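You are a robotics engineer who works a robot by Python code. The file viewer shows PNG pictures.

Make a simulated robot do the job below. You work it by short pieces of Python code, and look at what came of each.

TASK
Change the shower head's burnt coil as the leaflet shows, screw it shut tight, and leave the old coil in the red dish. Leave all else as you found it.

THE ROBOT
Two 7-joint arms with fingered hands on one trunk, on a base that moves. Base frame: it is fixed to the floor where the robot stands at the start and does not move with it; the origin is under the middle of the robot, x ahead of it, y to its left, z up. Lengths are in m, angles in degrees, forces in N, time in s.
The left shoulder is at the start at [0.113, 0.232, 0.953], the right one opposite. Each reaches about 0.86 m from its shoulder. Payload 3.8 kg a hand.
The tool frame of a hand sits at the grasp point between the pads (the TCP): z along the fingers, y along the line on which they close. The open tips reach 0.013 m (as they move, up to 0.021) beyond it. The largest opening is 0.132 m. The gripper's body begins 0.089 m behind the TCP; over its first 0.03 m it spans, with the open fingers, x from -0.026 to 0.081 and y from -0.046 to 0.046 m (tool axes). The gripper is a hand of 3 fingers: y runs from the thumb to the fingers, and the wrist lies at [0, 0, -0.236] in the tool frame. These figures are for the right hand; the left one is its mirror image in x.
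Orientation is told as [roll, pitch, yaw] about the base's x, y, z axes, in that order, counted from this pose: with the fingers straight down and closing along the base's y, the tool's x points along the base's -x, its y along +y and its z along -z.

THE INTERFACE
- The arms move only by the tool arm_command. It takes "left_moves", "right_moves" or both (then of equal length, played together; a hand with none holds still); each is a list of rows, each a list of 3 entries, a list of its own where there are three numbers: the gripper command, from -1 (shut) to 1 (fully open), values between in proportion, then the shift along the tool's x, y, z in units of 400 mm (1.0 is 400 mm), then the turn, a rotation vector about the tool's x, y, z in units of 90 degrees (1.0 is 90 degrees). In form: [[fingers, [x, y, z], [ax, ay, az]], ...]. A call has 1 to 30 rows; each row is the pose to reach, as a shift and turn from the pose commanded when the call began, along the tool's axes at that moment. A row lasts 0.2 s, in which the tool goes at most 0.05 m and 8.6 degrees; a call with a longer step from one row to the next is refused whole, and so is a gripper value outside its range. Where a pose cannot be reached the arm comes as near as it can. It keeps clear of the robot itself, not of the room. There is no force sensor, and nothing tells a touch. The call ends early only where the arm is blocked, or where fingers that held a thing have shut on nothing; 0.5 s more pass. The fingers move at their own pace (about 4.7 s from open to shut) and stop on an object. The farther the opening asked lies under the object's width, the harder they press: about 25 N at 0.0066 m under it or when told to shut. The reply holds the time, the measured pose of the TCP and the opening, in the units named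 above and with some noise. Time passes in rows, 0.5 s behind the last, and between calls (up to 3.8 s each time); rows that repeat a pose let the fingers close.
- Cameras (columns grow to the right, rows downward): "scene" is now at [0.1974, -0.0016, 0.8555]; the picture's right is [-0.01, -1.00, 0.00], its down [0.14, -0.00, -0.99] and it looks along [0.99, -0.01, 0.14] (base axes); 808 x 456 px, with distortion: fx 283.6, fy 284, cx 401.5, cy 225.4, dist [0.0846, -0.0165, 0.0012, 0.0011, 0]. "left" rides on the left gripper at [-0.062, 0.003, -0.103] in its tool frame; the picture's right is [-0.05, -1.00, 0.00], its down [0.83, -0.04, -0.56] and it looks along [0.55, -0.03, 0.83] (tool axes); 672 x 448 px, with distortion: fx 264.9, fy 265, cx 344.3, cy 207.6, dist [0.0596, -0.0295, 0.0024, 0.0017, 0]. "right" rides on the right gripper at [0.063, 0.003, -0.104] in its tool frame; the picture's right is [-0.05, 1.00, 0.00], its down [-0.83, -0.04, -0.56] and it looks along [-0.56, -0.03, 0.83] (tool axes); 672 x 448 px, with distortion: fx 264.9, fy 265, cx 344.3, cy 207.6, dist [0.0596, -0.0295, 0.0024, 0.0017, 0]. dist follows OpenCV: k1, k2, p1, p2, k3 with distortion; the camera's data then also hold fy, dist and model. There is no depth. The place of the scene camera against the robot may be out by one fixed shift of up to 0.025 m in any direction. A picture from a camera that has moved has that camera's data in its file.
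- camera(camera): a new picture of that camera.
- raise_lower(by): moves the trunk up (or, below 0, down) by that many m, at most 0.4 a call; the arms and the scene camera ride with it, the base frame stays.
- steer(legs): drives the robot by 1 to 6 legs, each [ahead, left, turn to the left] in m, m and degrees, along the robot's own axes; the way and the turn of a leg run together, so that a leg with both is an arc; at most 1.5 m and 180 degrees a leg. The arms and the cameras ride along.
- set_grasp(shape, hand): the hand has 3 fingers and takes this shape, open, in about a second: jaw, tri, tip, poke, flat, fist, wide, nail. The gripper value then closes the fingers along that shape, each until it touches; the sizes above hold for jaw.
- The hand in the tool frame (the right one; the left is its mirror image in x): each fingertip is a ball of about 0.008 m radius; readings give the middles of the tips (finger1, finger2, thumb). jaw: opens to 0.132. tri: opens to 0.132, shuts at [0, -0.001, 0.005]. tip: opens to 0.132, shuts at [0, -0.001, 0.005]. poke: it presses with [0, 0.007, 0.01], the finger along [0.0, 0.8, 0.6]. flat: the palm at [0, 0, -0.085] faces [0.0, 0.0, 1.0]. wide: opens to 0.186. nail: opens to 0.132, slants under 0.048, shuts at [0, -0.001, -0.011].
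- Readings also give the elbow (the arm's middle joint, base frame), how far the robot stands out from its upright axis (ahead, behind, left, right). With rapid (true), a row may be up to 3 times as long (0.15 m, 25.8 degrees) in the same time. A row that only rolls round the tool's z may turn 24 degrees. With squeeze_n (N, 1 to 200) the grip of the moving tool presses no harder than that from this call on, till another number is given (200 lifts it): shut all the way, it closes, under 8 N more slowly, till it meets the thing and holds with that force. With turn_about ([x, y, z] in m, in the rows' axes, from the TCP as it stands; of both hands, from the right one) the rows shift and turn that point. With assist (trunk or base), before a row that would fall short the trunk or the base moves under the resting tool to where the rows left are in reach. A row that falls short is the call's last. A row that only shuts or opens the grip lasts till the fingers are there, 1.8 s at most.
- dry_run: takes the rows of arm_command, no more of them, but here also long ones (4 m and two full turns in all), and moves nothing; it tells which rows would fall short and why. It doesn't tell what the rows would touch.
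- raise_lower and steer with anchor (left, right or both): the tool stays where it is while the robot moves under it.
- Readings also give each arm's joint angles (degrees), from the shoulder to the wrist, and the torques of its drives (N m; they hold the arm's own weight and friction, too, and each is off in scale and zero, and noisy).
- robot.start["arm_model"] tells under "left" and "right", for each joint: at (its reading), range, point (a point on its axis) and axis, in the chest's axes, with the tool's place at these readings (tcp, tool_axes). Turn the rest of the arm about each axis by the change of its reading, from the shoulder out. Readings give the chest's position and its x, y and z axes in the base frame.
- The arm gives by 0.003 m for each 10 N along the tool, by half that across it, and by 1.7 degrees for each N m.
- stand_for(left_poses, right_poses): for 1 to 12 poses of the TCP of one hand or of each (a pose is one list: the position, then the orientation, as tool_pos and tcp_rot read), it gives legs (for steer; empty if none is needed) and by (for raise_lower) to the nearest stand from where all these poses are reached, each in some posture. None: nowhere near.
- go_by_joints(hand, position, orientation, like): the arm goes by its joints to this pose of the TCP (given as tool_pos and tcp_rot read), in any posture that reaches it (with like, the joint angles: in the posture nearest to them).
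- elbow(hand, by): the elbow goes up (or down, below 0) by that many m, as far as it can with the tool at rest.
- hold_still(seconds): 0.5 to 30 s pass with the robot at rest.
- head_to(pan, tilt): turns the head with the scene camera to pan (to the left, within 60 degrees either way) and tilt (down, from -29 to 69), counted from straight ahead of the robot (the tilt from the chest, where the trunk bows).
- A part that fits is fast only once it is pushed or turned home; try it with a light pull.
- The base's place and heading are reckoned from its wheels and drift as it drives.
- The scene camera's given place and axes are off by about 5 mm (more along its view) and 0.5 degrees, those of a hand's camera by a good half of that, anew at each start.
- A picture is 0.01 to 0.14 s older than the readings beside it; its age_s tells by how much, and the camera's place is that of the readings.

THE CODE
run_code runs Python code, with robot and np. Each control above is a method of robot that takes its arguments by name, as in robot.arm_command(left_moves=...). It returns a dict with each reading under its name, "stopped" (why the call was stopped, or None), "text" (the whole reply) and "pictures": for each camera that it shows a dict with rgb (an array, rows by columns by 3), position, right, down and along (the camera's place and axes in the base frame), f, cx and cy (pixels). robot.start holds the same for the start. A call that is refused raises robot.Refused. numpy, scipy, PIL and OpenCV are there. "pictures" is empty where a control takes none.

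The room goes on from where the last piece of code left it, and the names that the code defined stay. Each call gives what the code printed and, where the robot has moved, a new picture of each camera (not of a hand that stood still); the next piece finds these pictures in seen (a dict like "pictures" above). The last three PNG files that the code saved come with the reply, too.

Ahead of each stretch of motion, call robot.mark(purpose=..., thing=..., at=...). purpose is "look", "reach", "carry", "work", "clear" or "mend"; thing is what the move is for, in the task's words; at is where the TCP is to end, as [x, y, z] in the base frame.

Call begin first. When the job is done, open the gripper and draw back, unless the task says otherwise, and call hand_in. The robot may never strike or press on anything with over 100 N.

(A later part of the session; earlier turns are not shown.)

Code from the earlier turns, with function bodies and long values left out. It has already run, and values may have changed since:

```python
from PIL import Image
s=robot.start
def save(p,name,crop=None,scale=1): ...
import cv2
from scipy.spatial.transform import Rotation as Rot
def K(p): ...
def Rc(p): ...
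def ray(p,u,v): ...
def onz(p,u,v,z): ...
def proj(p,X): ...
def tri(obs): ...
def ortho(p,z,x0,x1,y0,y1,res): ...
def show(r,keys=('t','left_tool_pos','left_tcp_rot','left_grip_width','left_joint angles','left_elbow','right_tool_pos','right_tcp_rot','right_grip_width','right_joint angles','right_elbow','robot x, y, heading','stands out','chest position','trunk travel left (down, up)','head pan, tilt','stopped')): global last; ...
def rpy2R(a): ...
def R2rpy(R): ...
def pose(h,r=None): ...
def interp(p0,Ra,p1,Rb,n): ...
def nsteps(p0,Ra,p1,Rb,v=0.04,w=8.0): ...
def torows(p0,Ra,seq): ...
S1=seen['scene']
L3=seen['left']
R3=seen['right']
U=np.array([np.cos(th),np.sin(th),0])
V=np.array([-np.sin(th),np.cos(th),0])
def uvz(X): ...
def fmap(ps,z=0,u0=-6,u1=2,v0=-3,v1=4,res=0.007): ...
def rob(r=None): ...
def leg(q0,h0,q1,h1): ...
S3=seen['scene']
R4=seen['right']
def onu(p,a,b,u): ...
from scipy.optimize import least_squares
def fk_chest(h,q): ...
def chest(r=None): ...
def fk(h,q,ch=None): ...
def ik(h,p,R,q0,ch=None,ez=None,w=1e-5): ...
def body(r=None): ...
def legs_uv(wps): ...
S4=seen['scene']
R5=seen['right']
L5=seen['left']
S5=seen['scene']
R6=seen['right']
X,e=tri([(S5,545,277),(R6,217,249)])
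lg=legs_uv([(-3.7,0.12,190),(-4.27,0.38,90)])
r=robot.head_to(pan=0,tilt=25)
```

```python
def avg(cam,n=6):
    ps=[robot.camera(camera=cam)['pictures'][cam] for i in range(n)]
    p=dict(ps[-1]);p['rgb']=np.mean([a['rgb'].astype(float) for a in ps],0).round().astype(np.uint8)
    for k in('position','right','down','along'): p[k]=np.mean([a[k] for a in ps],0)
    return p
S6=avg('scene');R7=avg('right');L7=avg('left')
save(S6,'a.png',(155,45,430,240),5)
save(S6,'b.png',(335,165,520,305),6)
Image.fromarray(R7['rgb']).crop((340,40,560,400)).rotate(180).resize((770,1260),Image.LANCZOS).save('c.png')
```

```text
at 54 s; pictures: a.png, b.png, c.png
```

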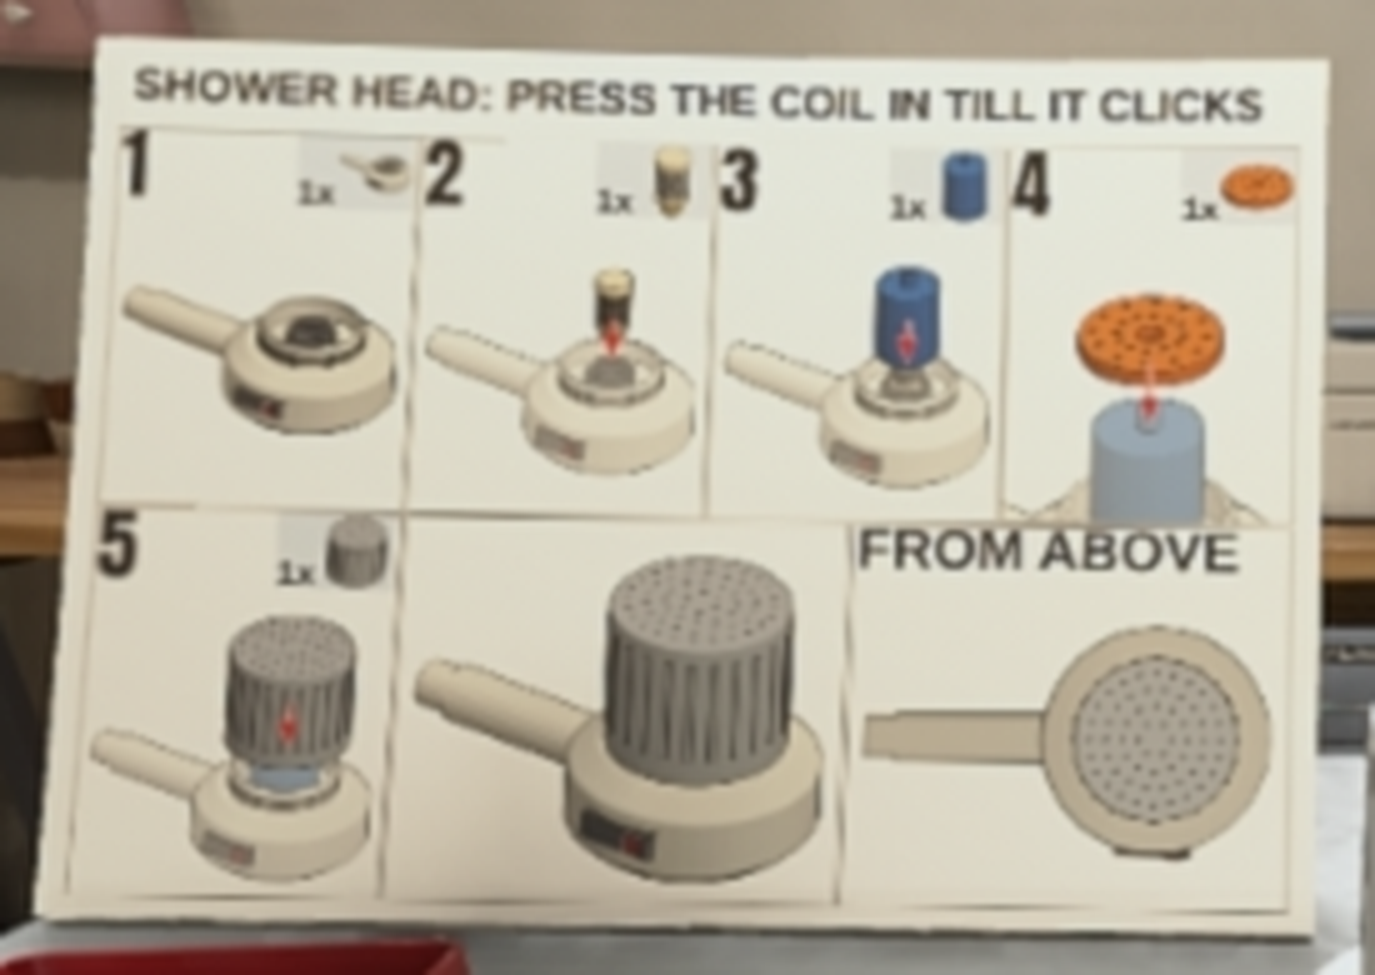

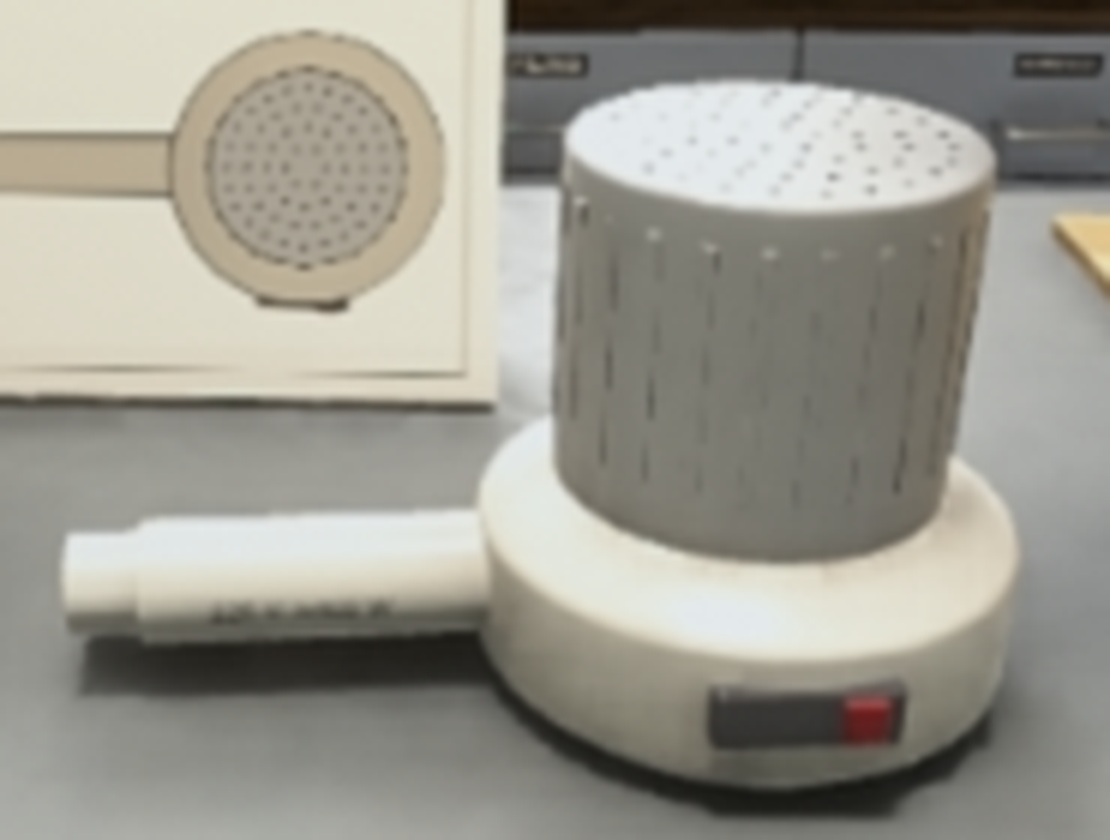

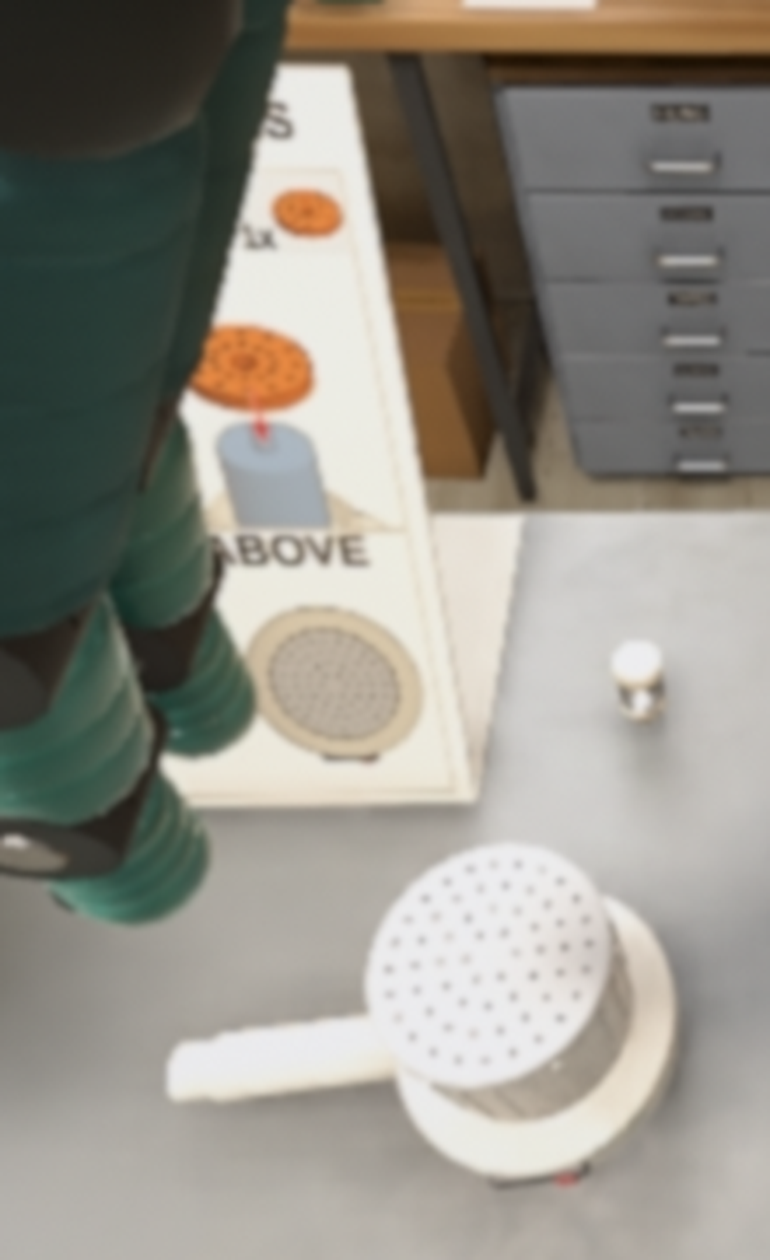

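```python
WO,WB=body();WH=rob()[1]
def toW(X): return (np.asarray(X)-WO)@WB
def frW(x): return WO+np.asarray(x,float)@WB.T
def camW(p):
    p=dict(p);p['position']=toW(p['position'])
    for k in('right','down','along'):p[k]=np.asarray(p[k])@WB
    return p
S,Rr,Ll=camW(S6),camW(R7),camW(L7)
np.set_printoptions(precision=4,suppress=True)
def zoom(p,c,half,sc,curves=(),pts=(),gamma=1,grid=10):
    if np.isscalar(half): half=(half,half)
    x0,y0=int(c[0]-half[0]),int(c[1]-half[1])
    im=Image.fromarray(p['rgb']).crop((x0,y0,x0+2*half[0],y0+2*half[1])).resize((2*half[0]*sc,2*half[1]*sc),Image.BICUBIC)
    a=(255*(np.array(im)/255.)**gamma).astype(np.uint8)
    f=lambda uv:(np.asarray(uv)-[x0,y0]+0.5)*sc-0.5
    for cv in curves:
        uv=f(proj(p,cv))
        for q in uv: cv2.circle(a,tuple(int(round(t)) for t in q),1,(0,255,0),-1)
    for X in pts:
        q=f(proj(p,X));cv2.drawMarker(a,tuple(int(round(t)) for t in q),(255,0,255),0,9,1)
    if grid:
        for x in range((x0//grid+1)*grid,x0+2*half[0],grid):
            i=int(f([x,0])[0]);cv2.line(a,(i,0),(i,6),(255,0,0),1);cv2.putText(a,str(x),(i-10,16),0,0.33,(255,0,0),1)
        for y in range((y0//grid+1)*grid,y0+2*half[1],grid):
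            i=int(f([0,y])[1]);cv2.line(a,(0,i),(6,i),(255,0,0),1);cv2.putText(a,str(y),(8,i+3),0,0.33,(255,0,0),1)
    return a
def put(name,*ims):
    H=max(i.shape[0] for i in ims)
    Image.fromarray(np.hstack([np.pad(i,((0,H-i.shape[0]),(0,4),(0,0))) for i in ims])).save(name)
def circ(c,r,n=60):
    t=np.linspace(0,2*np.pi,n,endpoint=False);return np.array(c)+r*np.stack([np.cos(t),np.sin(t),0*t],1)
print('cap top',tri([(S,464.5,188.5),(Rr,420,123.5),(Ll,580,76)]))
print('pipe end',tri([(S,346.5,262),(Rr,511,93),(Ll,424,70)]))
print('washer',tri([(S,679,289),(Rr,242,77),(Ll,665,117)]))
print('board corner',tri([(S,648,355),(Rr,294,3),(Ll,579,155)]))
print('board far',tri([(S,510,201),(Rr,316,238)]))
print('dish corner',tri([(S,248,233),(Rr,594,135)]),tri([(S,220,267),(Ll,311,71)]),tri([(S,105,272),(Ll,223,74)]))
print('leaflet',tri([(S,421,57),(Rr,460,382)]),tri([(S,417,232),(Rr,425,170)]))
put('a.png',zoom(Rr,(435,130),(90,95),6,gamma=2.5))
put('b.png',zoom(Ll,(525,70),(115,68),5,gamma=2.5))
```

```text
cap top (array([ 0.518 , -0.0707,  0.9632]), [array([5.7, 3.5]), array([5.5, 4.3]), array([-0.8,  2.2])])
pipe end (array([0.5084, 0.062 , 0.8803]), [array([2.7, 1.8]), array([2.2, 2.2]), array([-0.7,  1.7])])
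washer (array([ 0.4712, -0.2845,  0.8761]), [array([16.1,  1.7]), array([7. , 2.8]), array([ 0.2, -2.1])])
board corner (array([ 0.4014, -0.2075,  0.8614]), [array([19.5,  5.5]), array([7.3, 6.7]), array([-0.9, -0.4])])
board far (array([ 0.7646, -0.2226,  0.8593]), [array([4.7, 1.5]), array([4.1, 1.9])])
dish corner (array([0.5677, 0.1952, 0.8863]), [array([5.8, 3. ]), array([7.2, 0.2])]) (array([0.5031, 0.2036, 0.8809]), [array([-1.3,  0.2]), array([ 0.8, -0.5])]) (array([0.4945, 0.3134, 0.8827]), [array([-3.7,  0.1]), array([ 1.5, -1.3])])
leaflet (array([ 0.7859, -0.0333,  1.1061]), [array([1.4, 1.3]), array([2.6, 1.7])]) (array([ 0.6239, -0.0278,  0.8607]), [array([3.4, 1.8]), array([3.5, 1.3])])
at 54 s; pictures: a.png, b.png
```

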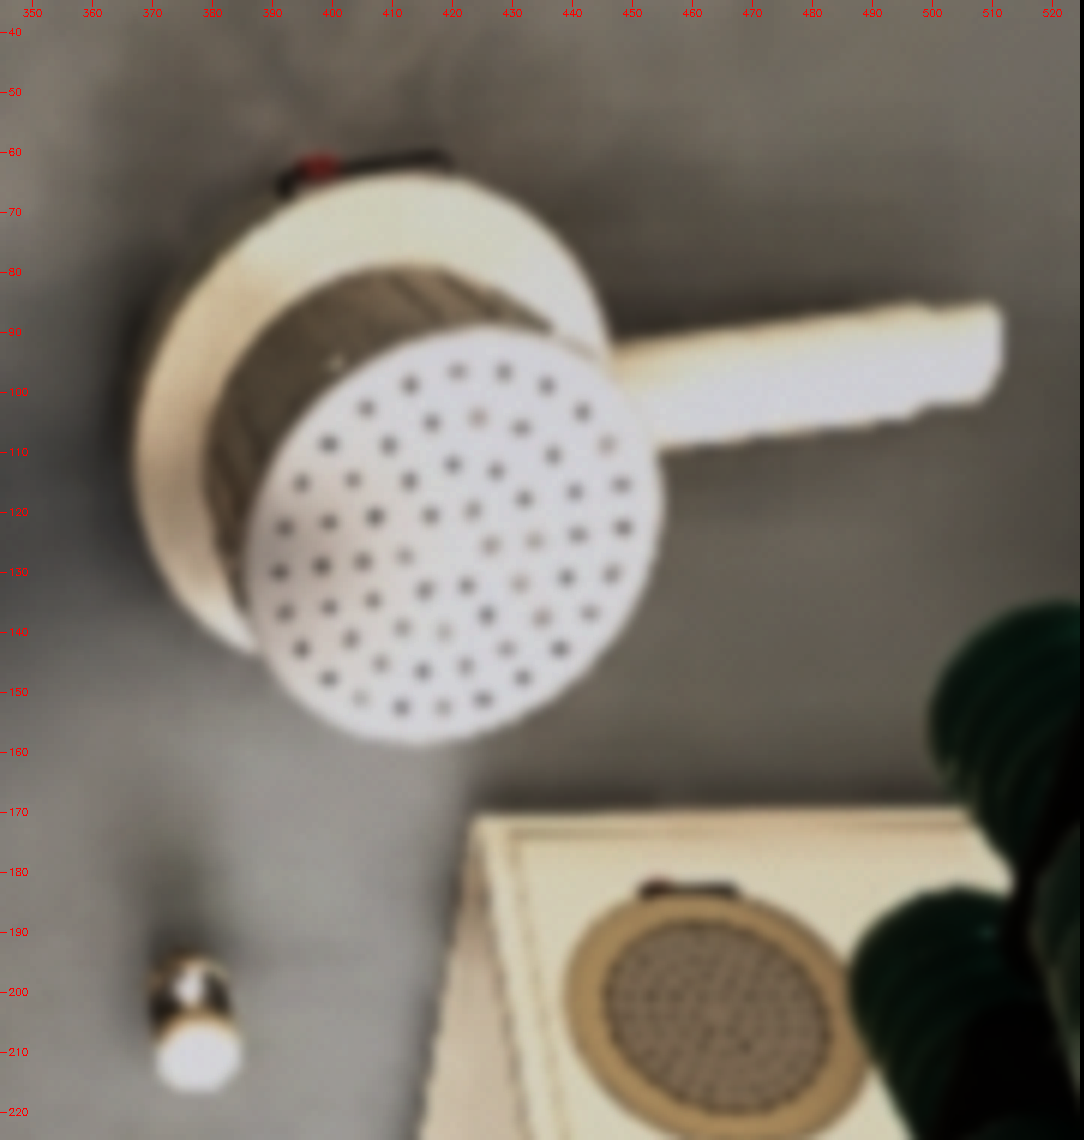

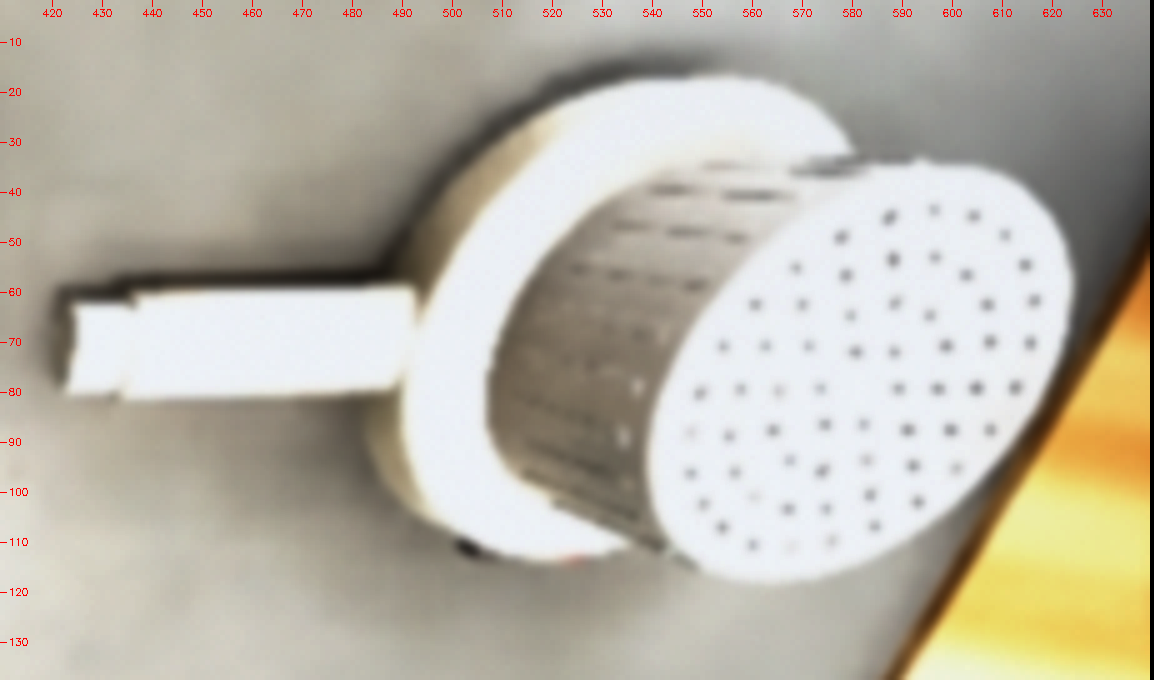

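```python
F={'cap':[(0,464.5,188.0),(1,419.4,126.2),(2,581.4,79.1)],
 'pipe':[(0,346.0,261.5),(1,510.5,93.5),(2,423.5,70.5)],
 'washer':[(0,679,289),(1,242,77),(2,665,117)],
 'bc':[(0,648,355),(1,294,3),(2,579,155)],
 'bf':[(0,510,201),(1,316,238)],
 'd1':[(0,248,233),(1,594,135)],'d2':[(0,220,267),(2,311,71),(1,613,79)],'d3':[(0,105,272),(2,223,74)],
 'l1':[(0,420.5,56.5),(1,460,382)],'l2':[(0,417,231.5),(1,425,170.5)],
 'red':[(0,479.5,284),(1,398,62),(2,524,113.5)]}
print(tri([(Rr,419.4,126.2),(Ll,581.4,79.1)]),tri([(Rr,510.5,93.5),(Ll,423.5,70.5)]),tri([(Rr,294,3),(Ll,579,155)]),tri([(Rr,242,77),(Ll,665,117)]))
def adj(p,t,rv):
    p=dict(p);p['position']=p['position']+t;M=Rot.from_rotvec(rv).as_matrix()
    for k in('right','down','along'):p[k]=M@p[k]
    return p
cams=[S,Rr,Ll];names=list(F)
X0=np.array([tri([(cams[c],u,v) for c,u,v in F[n]])[0] for n in names])
sig=np.array([.015]*3+[.008]*3+([.003]*3+[.005]*3)*2)
def res(x):
    cs=[adj(cams[i],x[6*i:6*i+3],x[6*i+3:6*i+6]) for i in range(3)]
    X=x[18:].reshape(-1,3);e=[]
    for i,n in enumerate(names):
        for c,u,v in F[n]: e+=list((proj(cs[c],X[i])-[u,v])/0.7)
    return np.concatenate([e,x[:18]/sig])
sol=least_squares(res,np.concatenate([np.zeros(18),X0.ravel()]),loss='soft_l1')
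print(sol.x[:18].reshape(3,6));print(dict(zip(names,sol.x[18:].reshape(-1,3))));print(sol.fun.round(1))
```

```text
(array([ 0.517 , -0.0766,  0.9592]), [array([ 0. , -0.1]), array([ 0.1, -0.1])]) (array([0.5083, 0.0608, 0.8744]), [array([-0.5,  0.7]), array([-0.4,  0.8])]) (array([ 0.3958, -0.2172,  0.8522]), [array([-0.3,  1.8]), array([-1.,  1.])]) (array([ 0.4676, -0.2949,  0.869 ]), [array([ 0.1, -0.6]), array([ 0.6, -0.5])])
[[-0.011  -0.0051  0.0036 -0.0133  0.0077  0.0056]
 [ 0.0001  0.0004  0.0009  0.0173 -0.0053  0.0009]
 [ 0.0003 -0.0002 -0.0011 -0.0012  0.0009 -0.0031]]
{'cap': array([ 0.5171, -0.0715,  0.9661]), 'pipe': array([0.509 , 0.0625, 0.877 ]), 'washer': array([ 0.4681, -0.2844,  0.8774]), 'bc': array([ 0.3985, -0.208 ,  0.8621]), 'bf': array([ 0.7613, -0.2218,  0.8616]), 'd1': array([0.5753, 0.208 , 0.8777]), 'd2': array([0.5014, 0.2047, 0.8714]), 'd3': array([0.4924, 0.3182, 0.872 ]), 'l1': array([ 0.7869, -0.0322,  1.1092]), 'l2': array([ 0.6266, -0.0269,  0.8587]), 'red': array([ 0.4625, -0.0852,  0.8807])}
[-0.1  0.7  0.9 -0.4  0.9 -0.2 -0.1 -1.5 -7.7 -0.5 -1.9  0.1 -0.1 -0.1
  0.1 -1.7  0.4 -0.8  0.3 -0.1  0.   2.2 -1.   1.4  0.5  0.2  0.6  0.2
  0.6  0.5  0.7  0.2  0.3  0.8  0.3  0.2  0.9  1.  -0.5 -0.1  0.7 -0.6
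  0.2  0.1  0.1  0.  -1.7 -0.6 -2.3 -0.5 -0.2 -0.4 -1.1  0.  -0.6  0.2
 -0.7 -0.3  0.2 -1.7  1.   0.7  0.   0.1  0.3  3.5 -1.1  0.2  0.1 -0.1
 -0.4 -0.2  0.2 -0.6]
at 54 s; pictures: none, as the robot has not moved
```

```python
def sheet(items,name,half=14,sc=8,cols=6):
    ims=[]
    for p,u,v,lab in items:
        a=zoom(p,(u,v),half,sc,grid=5)
        x0,y0=int(u-half),int(v-half)
        cv2.drawMarker(a,(int((u-x0+.5)*sc),int((v-y0+.5)*sc)),(0,255,0),0,9,1);cv2.putText(a,lab,(40,2*half*sc-6),0,0.5,(0,0,255),1);ims.append(np.pad(a,((0,3),(0,3),(0,0))))
    while len(ims)%cols: ims.append(np.zeros_like(ims[0]))
    Image.fromarray(np.vstack([np.hstack(ims[i:i+cols]) for i in range(0,len(ims),cols)])).save(name)
sheet([(cams[c],u,v,n+str(c)) for n in F for c,u,v in F[n]],'a.png')
```

```text
at 54 s; pictures: a.png
```

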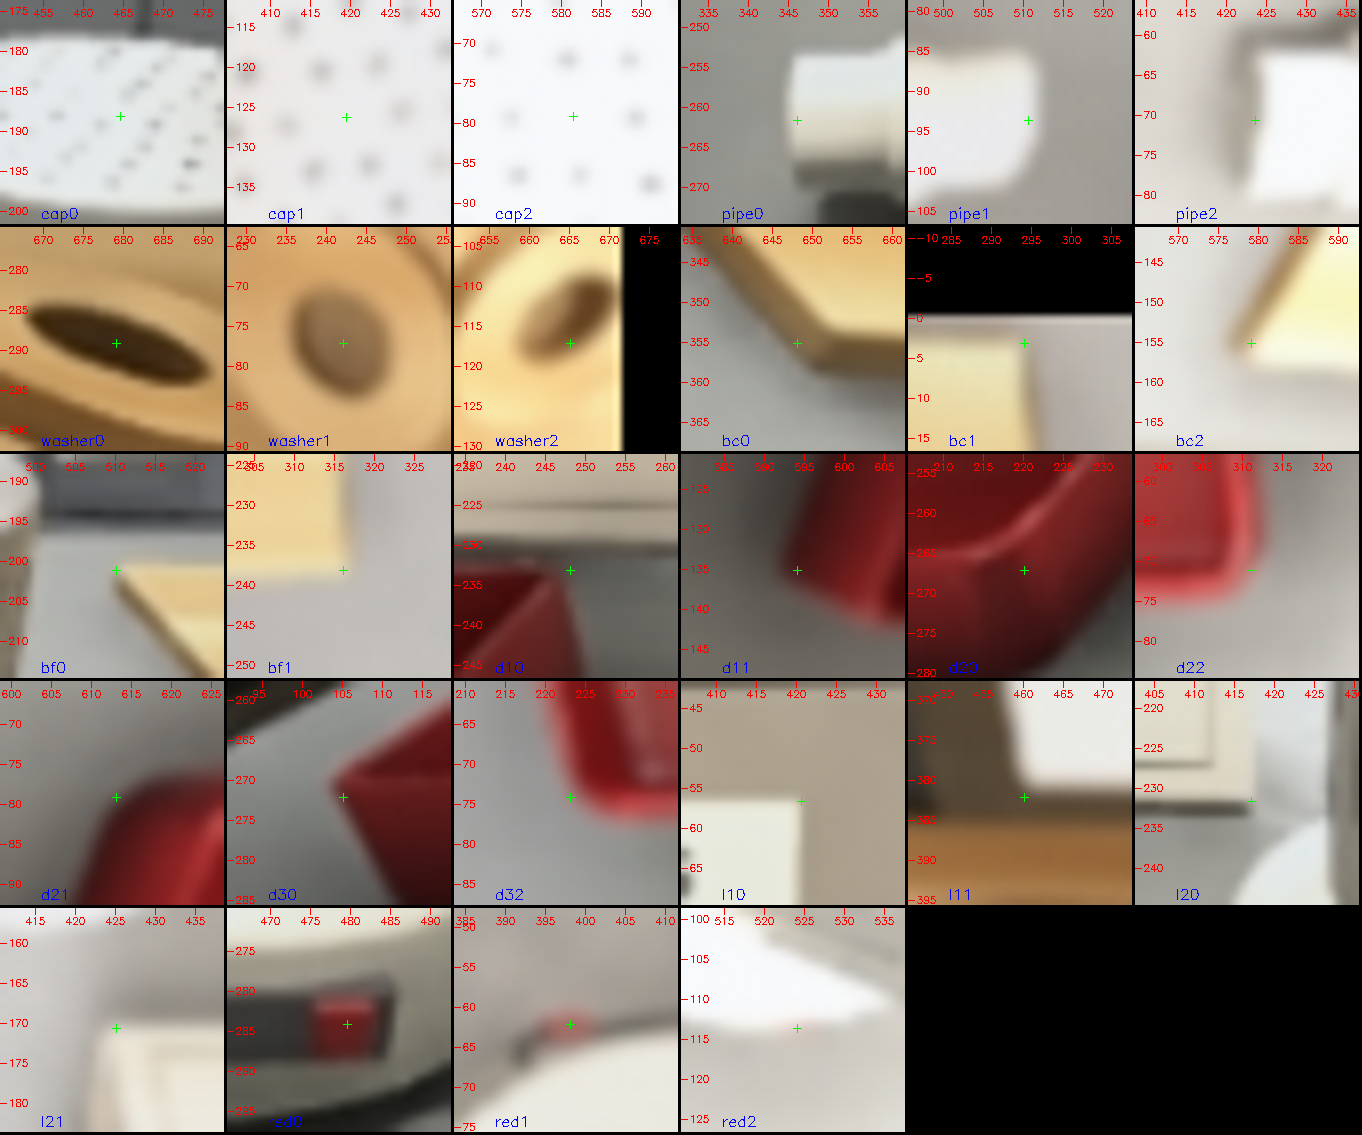

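```python
F={'cap':[(0,464.2,187.8),(1,419.4,126.2),(2,581.4,79.1)],
 'pipe':[(0,346.0,261.3),(1,509.8,93.5),(2,423.0,70.8)],
 'washer':[(0,678.7,289),(1,241.8,77.2),(2,665,114)],
 'bc':[(0,652.3,353.5),(1,294,2.3),(2,579.3,157.2)],
 'bf':[(0,510,200.3),(1,317,239)],
 'l1':[(0,420.7,56.2),(1,460,380.5)],'l2':[(0,417,231.5),(1,424.5,170.3)],
 'red':[(0,479,281.5),(1,398,62.3)]}
names=list(F)
X0=np.array([tri([(cams[c],u,v) for c,u,v in F[n]])[0] for n in names])
def res2(x):
    X=x[18:].reshape(-1,3);return np.append(res(x),(X[3,2]-X[4,2])/0.0005)
sol=least_squares(res2,np.concatenate([np.zeros(18),X0.ravel()]),loss='soft_l1')
print(sol.x[:18].reshape(3,6));print(dict(zip(names,sol.x[18:].reshape(-1,3))));print(sol.fun.round(1))
cs=[adj(cams[i],sol.x[6*i:6*i+3],sol.x[6*i+3:6*i+6]) for i in range(3)]
def poseW(h,r=None):
    p,R=pose(h,r);return toW(p),WB.T@R
ims=[]
for h,p in (('right',Rr),('left',Ll)):
    t,R=poseW(h)
    tips=[t+R@np.array(x) for x in last[h+'_fingertips']]
    cv=[]
    for x in tips:
        d=x-p['position'];d/=np.linalg.norm(d);a=np.cross(d,[0,1,0]);a/=np.linalg.norm(a);b=np.cross(d,a)
        tt=np.linspace(0,6.28,50)[:,None];cv.append(x+0.008*(a*np.cos(tt)+b*np.sin(tt)))
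    ims.append(np.hstack([zoom(p,(190,190),55,6,cv,tips),zoom(p,(515,185),55,6,cv,tips)]))
put('a.png',np.vstack(ims))
```

```text
[[-0.0185 -0.0099 -0.0018 -0.0024  0.0024  0.0024]
 [ 0.0003  0.0006 -0.0016 -0.003  -0.0003  0.0002]
 [ 0.0001 -0.0003  0.0017  0.0026 -0.0004 -0.0013]]
{'cap': array([ 0.5167, -0.0772,  0.9595]), 'pipe': array([0.5082, 0.0604, 0.8696]), 'washer': array([ 0.4695, -0.2976,  0.8635]), 'bc': array([ 0.3942, -0.2169,  0.8543]), 'bf': array([ 0.7656, -0.2297,  0.8543]), 'l1': array([ 0.7734, -0.0391,  1.1065]), 'l2': array([ 0.6256, -0.033 ,  0.8518]), 'red': array([ 0.4618, -0.0906,  0.8738])}
[-0.3  0.6  0.4 -0.2  0.8  0.  -0.4 -0.4 -0.9 -0.1 -0.3  0.1  0.  -0.
  0.  -0.1  0.  -0.1  0.1 -0.3 -0.4  0.  -0.9 -0.1  0.   0.   0.   0.
  0.   0.   0.   0.  -0.1 -0.  -0.1 -0.   0.6  0.2  0.8  0.3 -1.2 -0.7
 -0.1 -0.3  0.3  0.3  0.1  0.2 -0.5 -0.6 -0.1  0.   0.  -0.1  0.6  0.5
 -0.1 -0.3  0. ]
at 54 s; pictures: a.png
```

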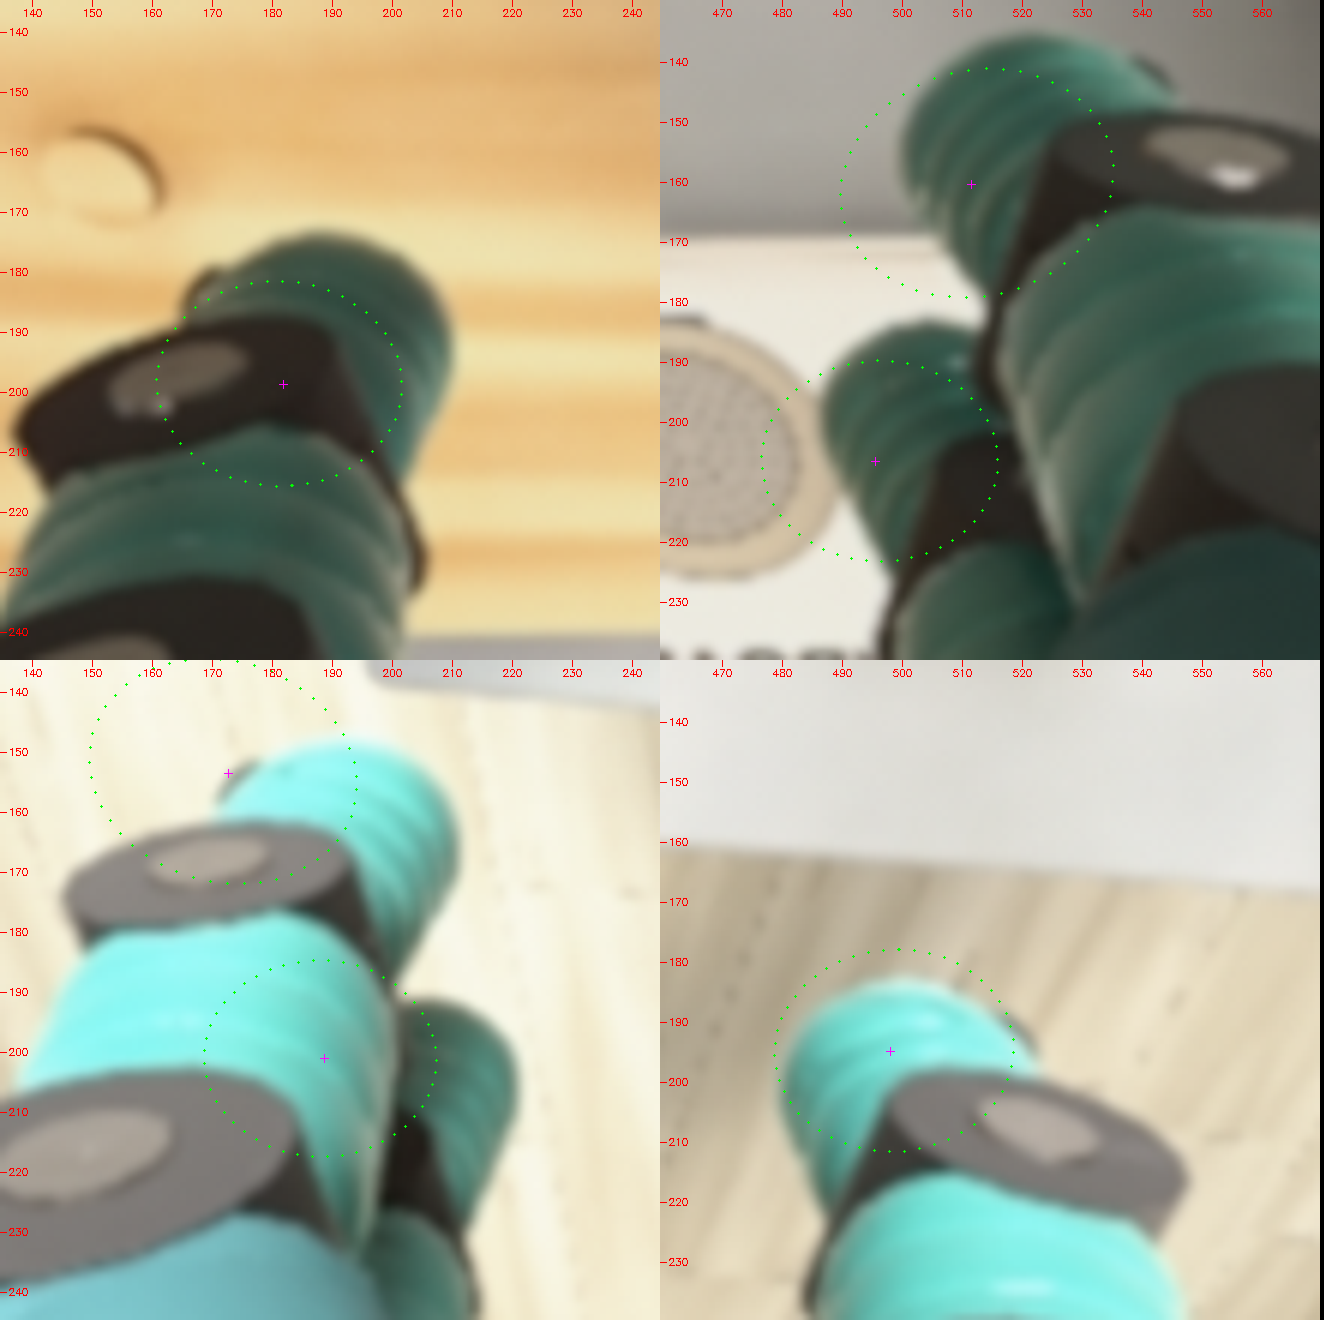

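```python
from scipy.ndimage import map_coordinates,gaussian_filter
def edge_along(img,c,d,L=6,sign=0):
    t=np.arange(-L,L+.01,0.25);xy=np.asarray(c)+t[:,None]*np.asarray(d)
    if img.ndim==2: img=img[...,None]
    pr=np.stack([map_coordinates(img[...,k].astype(float),[xy[:,1],xy[:,0]],order=1,mode='nearest') for k in range(img.shape[2])],1)
    pr=gaussian_filter(pr,(2.5,0),mode='nearest');g=np.gradient(pr,axis=0)
    g=np.linalg.norm(g,axis=1) if sign==0 else sign*g.mean(1)
    i=int(np.argmax(g[1:-1]))+1;dd=(g[i-1]-g[i+1])/(2*(g[i-1]-2*g[i]+g[i+1])-1e-9)
    return np.asarray(c)+(t[i]+0.25*np.clip(dd,-1,1))*np.asarray(d),g[i]*4
def arc(p,c,r,a0,a1,L=5):
    out=[]
    for a in np.radians(np.arange(a0,a1+1,10)):
        d=np.array([np.cos(a),-np.sin(a)]);out.append(edge_along(p['rgb'],np.array(c)+r*d,d,L)[0])
    return np.array(out)
TIP=[]  # hand, centre in tool frame, edge pixels
ft=last
for h,p,i,c,r,a0,a1 in [('right',Rr,2,(189,193),20,-10,120),('right',Rr,0,(521,155),20,70,190),('right',Rr,1,(505,201),18,80,190),
    ('left',Ll,0,(191,168),20,-10,120),('left',Ll,1,(204,207),16,-10,90),('left',Ll,2,(500,202),19,60,190)]:
    TIP.append((h,np.array(ft[h+'_fingertips'][i]),arc(p,c,r,a0,a1)))
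def toolcam(h,p,r=None):
    t,R=poseW(h,r);c=dict(p);c['position']=(p['position']-t)@R
    for k in('right','down','along'):c[k]=p[k]@R
    return c
TC={'right':toolcam('right',Rr),'left':toolcam('left',Ll)}
for h in TC: print({k:TC[h][k] for k in('position','right','down','along')})
def adjc(p,x):  # offset in the camera's own axes
    M=Rc(p);return adj(p,M@x[:3],M@x[3:6])
def tipres(h,x,rad,T=None):
    c=adjc(TC[h],x);e=[]
    for hh,ctr,px in (T or TIP):
        if hh!=h: continue
        for u,v in px: e.append(np.linalg.norm(np.cross(ray(c,u,v),ctr-c['position']))-rad)
    return np.array(e)
for h in TC:
    so=least_squares(lambda x:np.concatenate([tipres(h,x,x[6])/0.0008,x[:3]/.003,x[3:6]/.005,[(x[6]-.008)/.001]]),np.array([0,0,0,0,0,0,.008]))
    print(h,so.x,np.std(tipres(h,so.x,so.x[6])))
ims=[]
for h,p in (('right',Rr),('left',Ll)):
    cv=[np.array([p['position']+0.1*ray(p,u,v) for u,v in px]) for hh,_,px in TIP if hh==h]
    ims.append(np.hstack([zoom(p,(190,185),45,6,cv),zoom(p,(515,175),45,6,cv)]))
put('a.png',np.vstack(ims))
```

```text
{'position': array([ 0.0628,  0.0047, -0.103 ]), 'right': array([-0.05  ,  0.9987, -0.0002]), 'down': array([-0.8295, -0.0418, -0.557 ]), 'along': array([-0.5562, -0.0277,  0.8306])}
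{'position': array([-0.0621,  0.0017, -0.106 ]), 'right': array([-0.0537, -0.9985, -0.0003]), 'down': array([ 0.8309, -0.0445, -0.5547]), 'along': array([ 0.554 , -0.03  ,  0.8321])}
right [-0.0041  0.0031  0.0001 -0.0018 -0.0002 -0.004   0.0078] 0.0002692096852083103
left [-0.0034 -0.0026 -0.0076 -0.0006 -0.005   0.0095  0.0077] 0.000523531914813681
at 54 s; pictures: a.png
```

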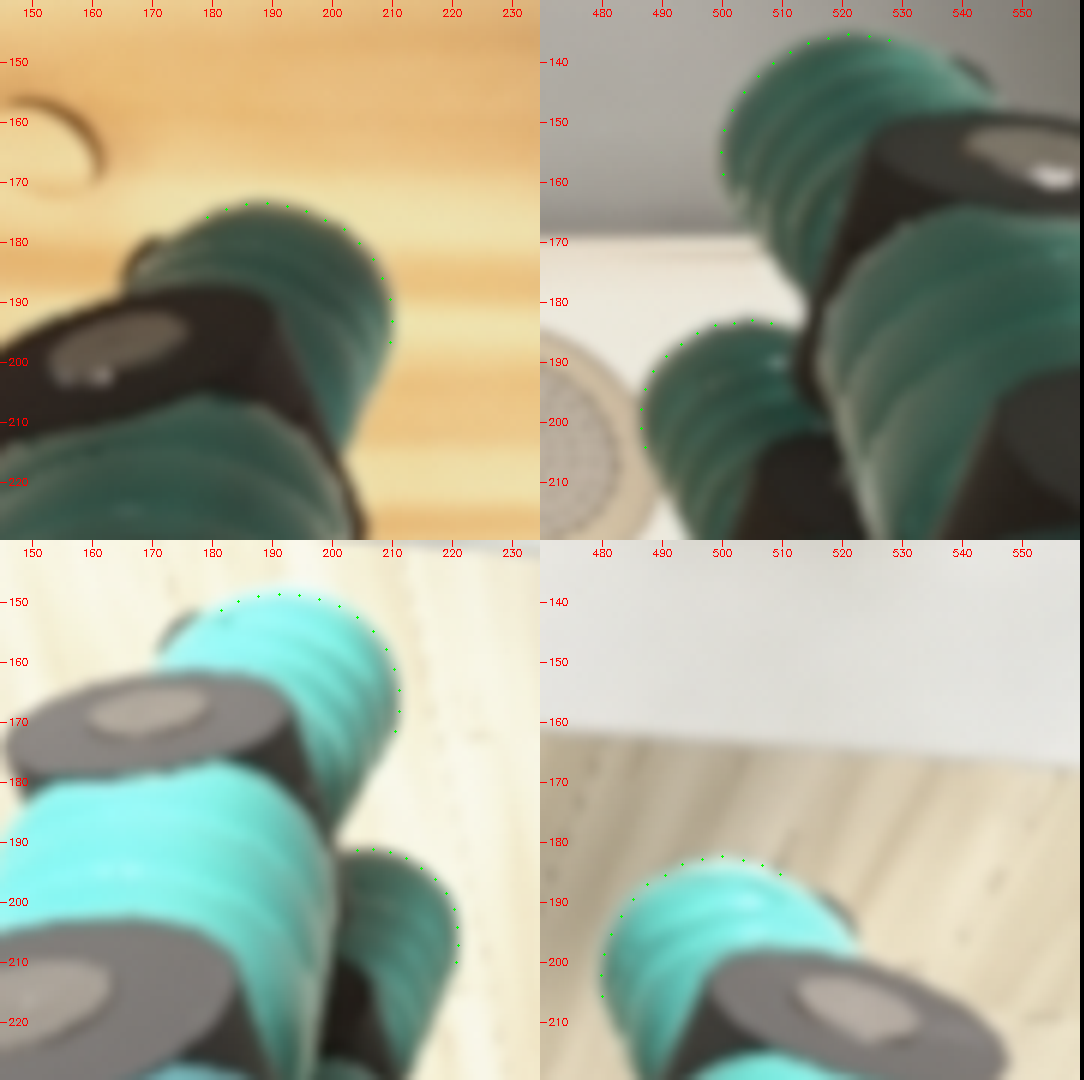

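```python
for i in range(3):
    r=robot.camera(camera='left');print(r['t'],r['left_tool_pos'],r['left_tcp_rot'],r['right_tool_pos'],r['right_tcp_rot'],r['robot x, y, heading'],r['chest position'],r['pictures']['left']['position'],r['left_fingertips'])
print(L7['position'])
for h in('left','right'):
    t,R=pose(h,s);p=s['pictures'][h];print(h,(p['position']-t)@R,p['right']@R,p['down']@R,p['along']@R)
    r=robot.camera(camera=h);t,R=pose(h,r);p=r['pictures'][h];print(h,(p['position']-t)@R,p['right']@R,p['down']@R,p['along']@R)
```

```text
Traceback (most recent call last):
  File "code26", line 3, in <module>
    r=robot.camera(camera='left');print(r['t'],r['left_tool_pos'],r['left_tcp_rot'],r['right_tool_pos'],r['right_tcp_rot'],r['robot x, y, heading'],r['chest position'],r['pictures']['left']['position'],r['left_fingertips'])
                                        ~^^^^^
KeyError: 't'
at 54 s; pictures: none, as the robot has not moved
```

```python
r=robot.camera(camera='left');print(r.keys(),r['text'])
for i in range(3): print(robot.camera(camera='left')['pictures']['left']['position'])
print(L7['position'],seen['left']['position'])
for h in('left','right'):
    t,R=pose(h,robot.start);p=robot.start['pictures'][h];print(h,(p['position']-t)@R,p['right']@R,p['down']@R,p['along']@R)
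r=robot.dry_run(left_moves=[[1,[0,0,0],[0,0,0]]],right_moves=[[1,[0,0,0],[0,0,0]]]);print(r.keys(),r['text'])
for h in('left','right'):
    t,R=pose(h);print([t+R@x for x in np.array(last[h+'_fingertips'])])
```

```text
dict_keys(['stopped', 'text', 'taken', 'pictures']) taken
[-4.4571 -0.676   1.2607]
[-4.4571 -0.676   1.2607]
[-4.4571 -0.676   1.2607]
[-4.4571 -0.676   1.2607] [-4.4571 -0.676   1.2607]
left [-0.0618  0.0042 -0.1026] [-0.0529 -0.9986 -0.0014] [ 0.8306 -0.0431 -0.5552] [ 0.5544 -0.0305  0.8317]
right [ 0.0631  0.0035 -0.1038] [-0.0508  0.9988 -0.0007] [-0.8288 -0.0425 -0.558 ] [-0.5574 -0.0277  0.8298]
dict_keys(['stopped', 'text', 'every row is in reach', 'left fingertips at the last pose, as now bent (base frame)', 'right fingertips at the last pose, as now bent (base frame)', 'pictures']) every row is in reach
left fingertips at the last pose, as now bent (base frame): [[-4.505, -0.75, 1.151], [-4.496, -0.772, 1.151], [-4.361, -0.708, 1.152]]
right fingertips at the last pose, as now bent (base frame): [[-4.195, -0.66, 1.154], [-4.203, -0.638, 1.154], [-4.06, -0.596, 1.155]]
[array([-4.5072, -0.7477,  1.1496]), array([-4.4985, -0.771 ,  1.1491]), array([-4.3633, -0.7069,  1.1504])]
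[array([-4.1938, -0.6577,  1.1541]), array([-4.2022, -0.6352,  1.1536]), array([-4.0591, -0.5943,  1.1544])]
at 54 s; pictures: scene
```

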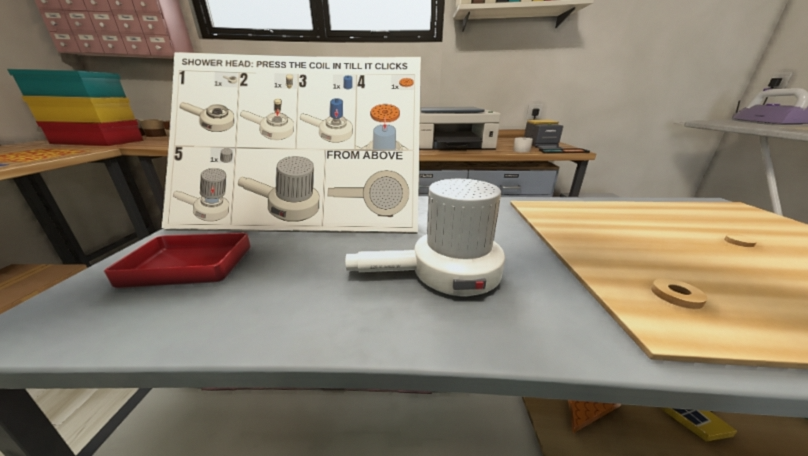

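```python
for Sx,Rx,Lx in((S4,R5,L5),(S5,R6,None),(S6,R7,L7),(S1,R3,L3),(S3,R4,None)):
    print(Sx['position'][2],Rx['position'][2],(Sx['position']-Rx['position'])@Rc(Rx),Rx['along'][2],Rx['right'][2],None if Lx is None else (Lx['position'][2],(Lx['position']-Rx['position'])@Rc(Rx)))
for h in('left','right'):
    p,R,_=fk(h,last[h+'_joint angles']);print(toW(p),poseW(h)[0])
print(Ll['position'],Rr['position'],toW(last['chest position']))
```

```text
1.0897 1.2621 [ 0.1276 -0.2598  0.0336] -0.8314 -0.001 (np.float64(1.2597), array([0.3275, 0.0907, 0.0631]))
1.0897 1.262 [ 0.1289 -0.2592  0.0348] -0.8331 0.0001 None
1.0587 1.2615999999999998 [ 0.1487 -0.2786  0.0576] -0.8315 -0.0016 (np.float64(1.2607), array([0.3275, 0.0916, 0.0617]))
1.0898 1.2077 [ 0.2884 -0.115   0.0652] -0.8317 0.0004 (np.float64(1.2061), array([0.4238, 0.0853, 0.0591]))
1.0899 1.208 [ 0.1851 -0.0799  0.0883] -0.8314 -0.0014 None
[0.4858 0.1625 1.1554] [0.4869 0.1635 1.1547]
[ 0.4831 -0.1594  1.1583] [ 0.4843 -0.1611  1.1585]
[0.549  0.1652 1.2607] [ 0.4216 -0.1561  1.2616] [-0.0104  0.0035  1.1804]
at 54 s; pictures: none, as the robot has not moved
```

```python
def camB(p,x,y,h):
    B=Rot.from_euler('z',h,degrees=True).as_matrix();p=dict(p);p['position']=(p['position']-[x,y,0])@B
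    for k in('right','down','along'):p[k]=p[k]@B
    return p
La=camB(L3,-0.0432,0.1238,102.4)
put('a.png',zoom(La,(450,220),130,3,grid=20),zoom(Ll,(400,270),130,3,grid=20))
print('table edge',onz(cs[2],300,147,0.851),onz(cs[2],500,165,0.851),onz(cs[0],400,378,0.851))
print('coil base',onz(cs[1],376,199,0.851))
def RW(roll,pitch,yaw): return rpy2R([roll,pitch,yaw])
def Rx(a): return Rot.from_euler('x',a,degrees=True).as_matrix()
def Ry(a): return Rot.from_euler('y',a,degrees=True).as_matrix()
def Rz(a): return Rot.from_euler('z',a,degrees=True).as_matrix()
RL=Rz(3.5)@Rx(-33)@RW(0,0,90);print(RL)
def chk(h,p,R,sh=(0,0),q0=None):
    c,C=chest();c=c+WB@np.array([sh[0],sh[1],0])
    j,e=ik(h,frW(p),WB@R,q0 if q0 is not None else last[h+'_joint angles'],(c,C))
    return j.round(),round(e,4),toW(fk(h,j,(c,C))[2][3]).round(2)
for sh in [(0.10,0.0),(0.12,0.0),(0.12,0.03)]:
    print(sh)
    print(' pipe',chk('left',[0.51,0.03,0.872],RL,sh))
    print(' Lcoil',chk('left',[0.517,-0.077,0.92],RW(0,0,90),sh))
    for n,p in [('cap',[0.517,-0.077,0.94]),('capup',[0.517,-0.077,1.04]),('coil',[0.69,-0.107,0.885]),('dish',[0.53,0.245,0.9]),('disc',[0.435,-0.17,0.865])]:
        print(' ',n,chk('right',p,RW(0,0,0),sh))
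```

```text
table edge [0.3892 0.2288 0.851 ] [ 0.3736 -0.1016  0.851 ] [ 0.3676 -0.0067  0.851 ]
coil base [ 0.6791 -0.1131  0.851 ]
[[ 0.0512 -0.9981  0.0332]
 [-0.8371 -0.061  -0.5436]
 [ 0.5446 -0.     -0.8387]]
(0.1, 0.0)
 pipe (array([ 68.,  53., -69., 111., -96.,  52.,  71.]), np.float64(0.0), array([0.38, 0.43, 1.11]))
 Lcoil (array([102.,  21., -86.,  84., -84.,  78.,  83.]), np.float64(0.0), array([0.45, 0.21, 1.22]))
  cap (array([ 97.,  48., -85., 107., -86.,  78., 168.]), np.float64(0.0), array([ 0.43, -0.36,  1.23]))
  capup (array([107.,  52., -80., 106., -74.,  86., 166.]), np.float64(0.0), array([ 0.42, -0.36,  1.29]))
  coil (array([ 93.,  32., -87.,  55., -82.,  77., 131.]), np.float64(0.0), array([ 0.45, -0.28,  1.18]))
  dish (array([108., -23., -89.,  15., -73.,  82., 147.]), np.float64(0.0011), array([0.35, 0.01, 1.17]))
  disc (array([  74.,   63.,  -76.,  128., -103.,   80.,  172.]), np.float64(0.0), array([ 0.37, -0.46,  1.16]))
(0.12, 0.0)
 pipe (array([  64.,   53.,  -66.,  116., -100.,   55.,   75.]), np.float64(0.0), array([0.39, 0.44, 1.09]))
 Lcoil (array([102.,  21., -85.,  89., -85.,  78.,  88.]), np.float64(0.0), array([0.47, 0.21, 1.22]))
  cap (array([ 97.,  49., -84., 112., -86.,  78., 172.]), np.float64(0.0), array([ 0.45, -0.36,  1.23]))
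  capup (array([107.,  53., -80., 110., -74.,  85., 169.]), np.float64(0.0), array([ 0.43, -0.36,  1.29]))
  coil (array([ 93.,  35., -88.,  64., -83.,  76., 137.]), np.float64(0.0), array([ 0.47, -0.3 ,  1.19]))
  dish (array([108., -16., -87.,  33., -77.,  80., 158.]), np.float64(0.0), array([ 0.39, -0.02,  1.18]))
  disc (array([  60.,   60.,  -61.,  132., -107.,   92.,  172.]), np.float64(0.0), array([ 0.37, -0.46,  1.1 ]))
(0.12, 0.03)
 pipe (array([  63.,   47.,  -63.,  114., -104.,   59.,   77.]), np.float64(0.0), array([0.4 , 0.44, 1.07]))
 Lcoil (array([104.,  16., -86.,  83., -83.,  77.,  87.]), np.float64(0.0), array([0.47, 0.21, 1.22]))
  cap (array([ 96.,  54., -84., 114., -86.,  78., 169.]), np.float64(0.0), array([ 0.43, -0.36,  1.24]))
  capup (array([106.,  58., -80., 113., -74.,  85., 166.]), np.float64(0.0), array([ 0.42, -0.36,  1.29]))
  coil (array([ 92.,  39., -87.,  66., -83.,  76., 135.]), np.float64(0.0), array([ 0.46, -0.29,  1.19]))
  dish (array([106.,  -6., -87.,  49., -79.,  78., 165.]), np.float64(0.0), array([ 0.43, -0.03,  1.19]))
  disc (array([  80.,   70.,  -86.,  134., -103.,   73.,  172.]), np.float64(0.0), array([ 0.37, -0.45,  1.2 ]))
at 54 s; pictures: a.png
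```

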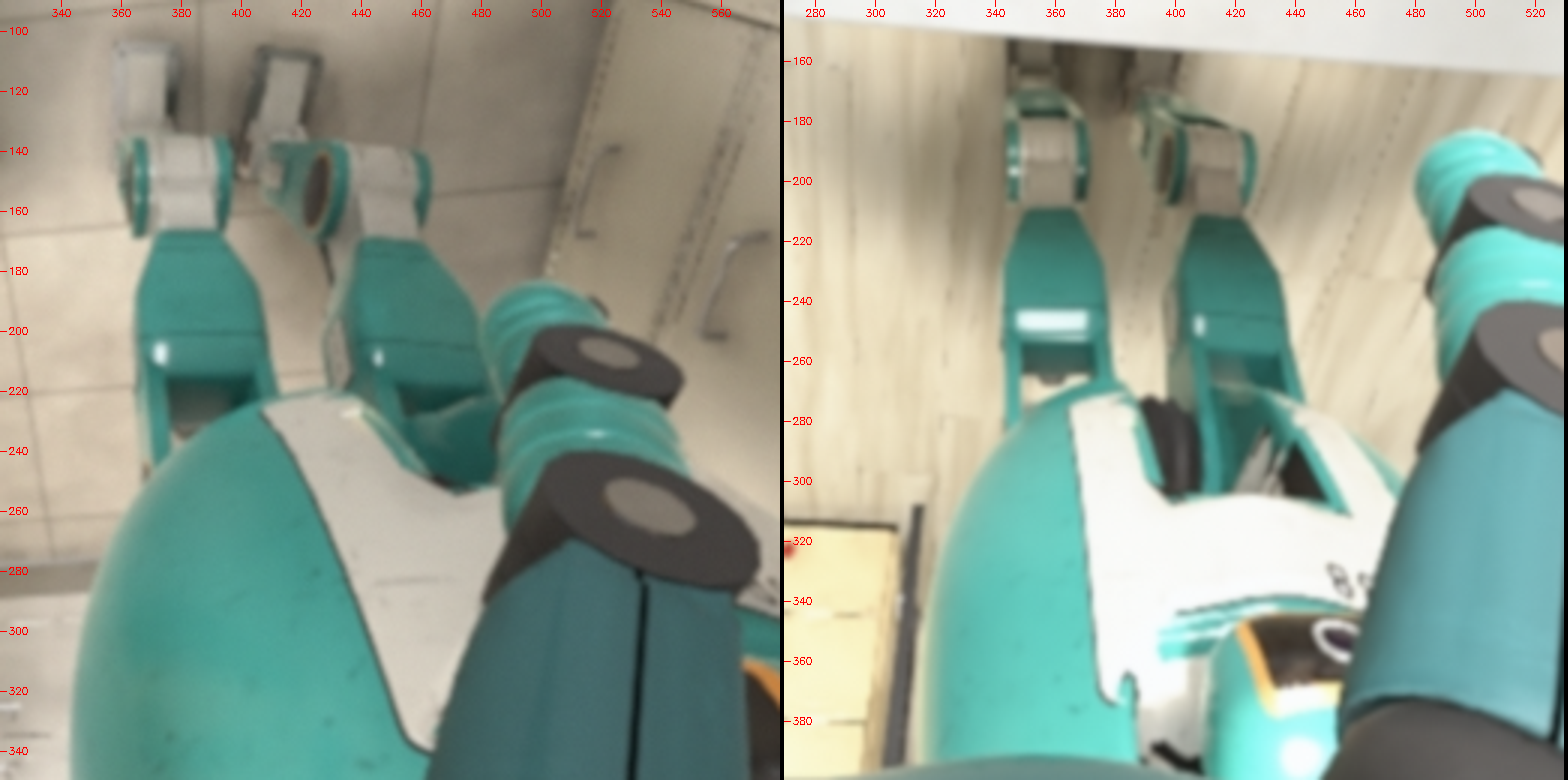

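```python
print('belly',tri([(La,407,226),(Ll,365,275)]),'knee',tri([(La,382,160),(Ll,358,203)]),'chest',tri([(La,458,338),(Ll,378,373)]))
C0=np.array([0.5167,-0.0772,0]);ZT=0.851
Z=lambda z:np.array([0,0,z])
def cyl(c,r,z0,z1,n=60): return [circ(np.array([c[0],c[1],z0]),r,n),circ(np.array([c[0],c[1],z1]),r,n)]
pd=np.array([0.5082,0.0604,0])-C0;print(np.degrees(np.arctan2(pd[1],pd[0])),np.linalg.norm(pd));pd/=np.linalg.norm(pd)
pn=np.cross(pd,[0,0,1]);tt=np.linspace(0,6.28,24)[:,None]
cv=cyl(C0,0.0385,0.888,0.9595)+cyl(C0,0.053,0.857,0.881)+[C0+pd*l+Z(0.870)+0.0125*(pn*np.cos(tt)+Z(1)*np.sin(tt)) for l in(0.06,0.122)]+cyl([0.679,-0.113],0.0105,0.851,0.892,20)
put('a.png',zoom(cs[0],(428,238),(90,70),6,cv))
put('b.png',zoom(cs[1],(440,135),(85,90),4,cv,gamma=2.5),zoom(cs[2],(525,70),(110,68),4,cv,gamma=2.5))
```

```text
belly (array([0.0903, 0.0938, 0.8432]), [array([0.1, 0.1]), array([-0.1, -0. ])]) knee (array([0.0608, 0.0914, 0.4954]), [array([0.1, 0. ]), array([-0.1, -0. ])]) chest (array([0.118 , 0.0921, 1.0578]), [array([0.7, 1.3]), array([-0.4, -0.9])])
93.5348551517923 0.13786228635852518
at 54 s; pictures: a.png, b.png
```

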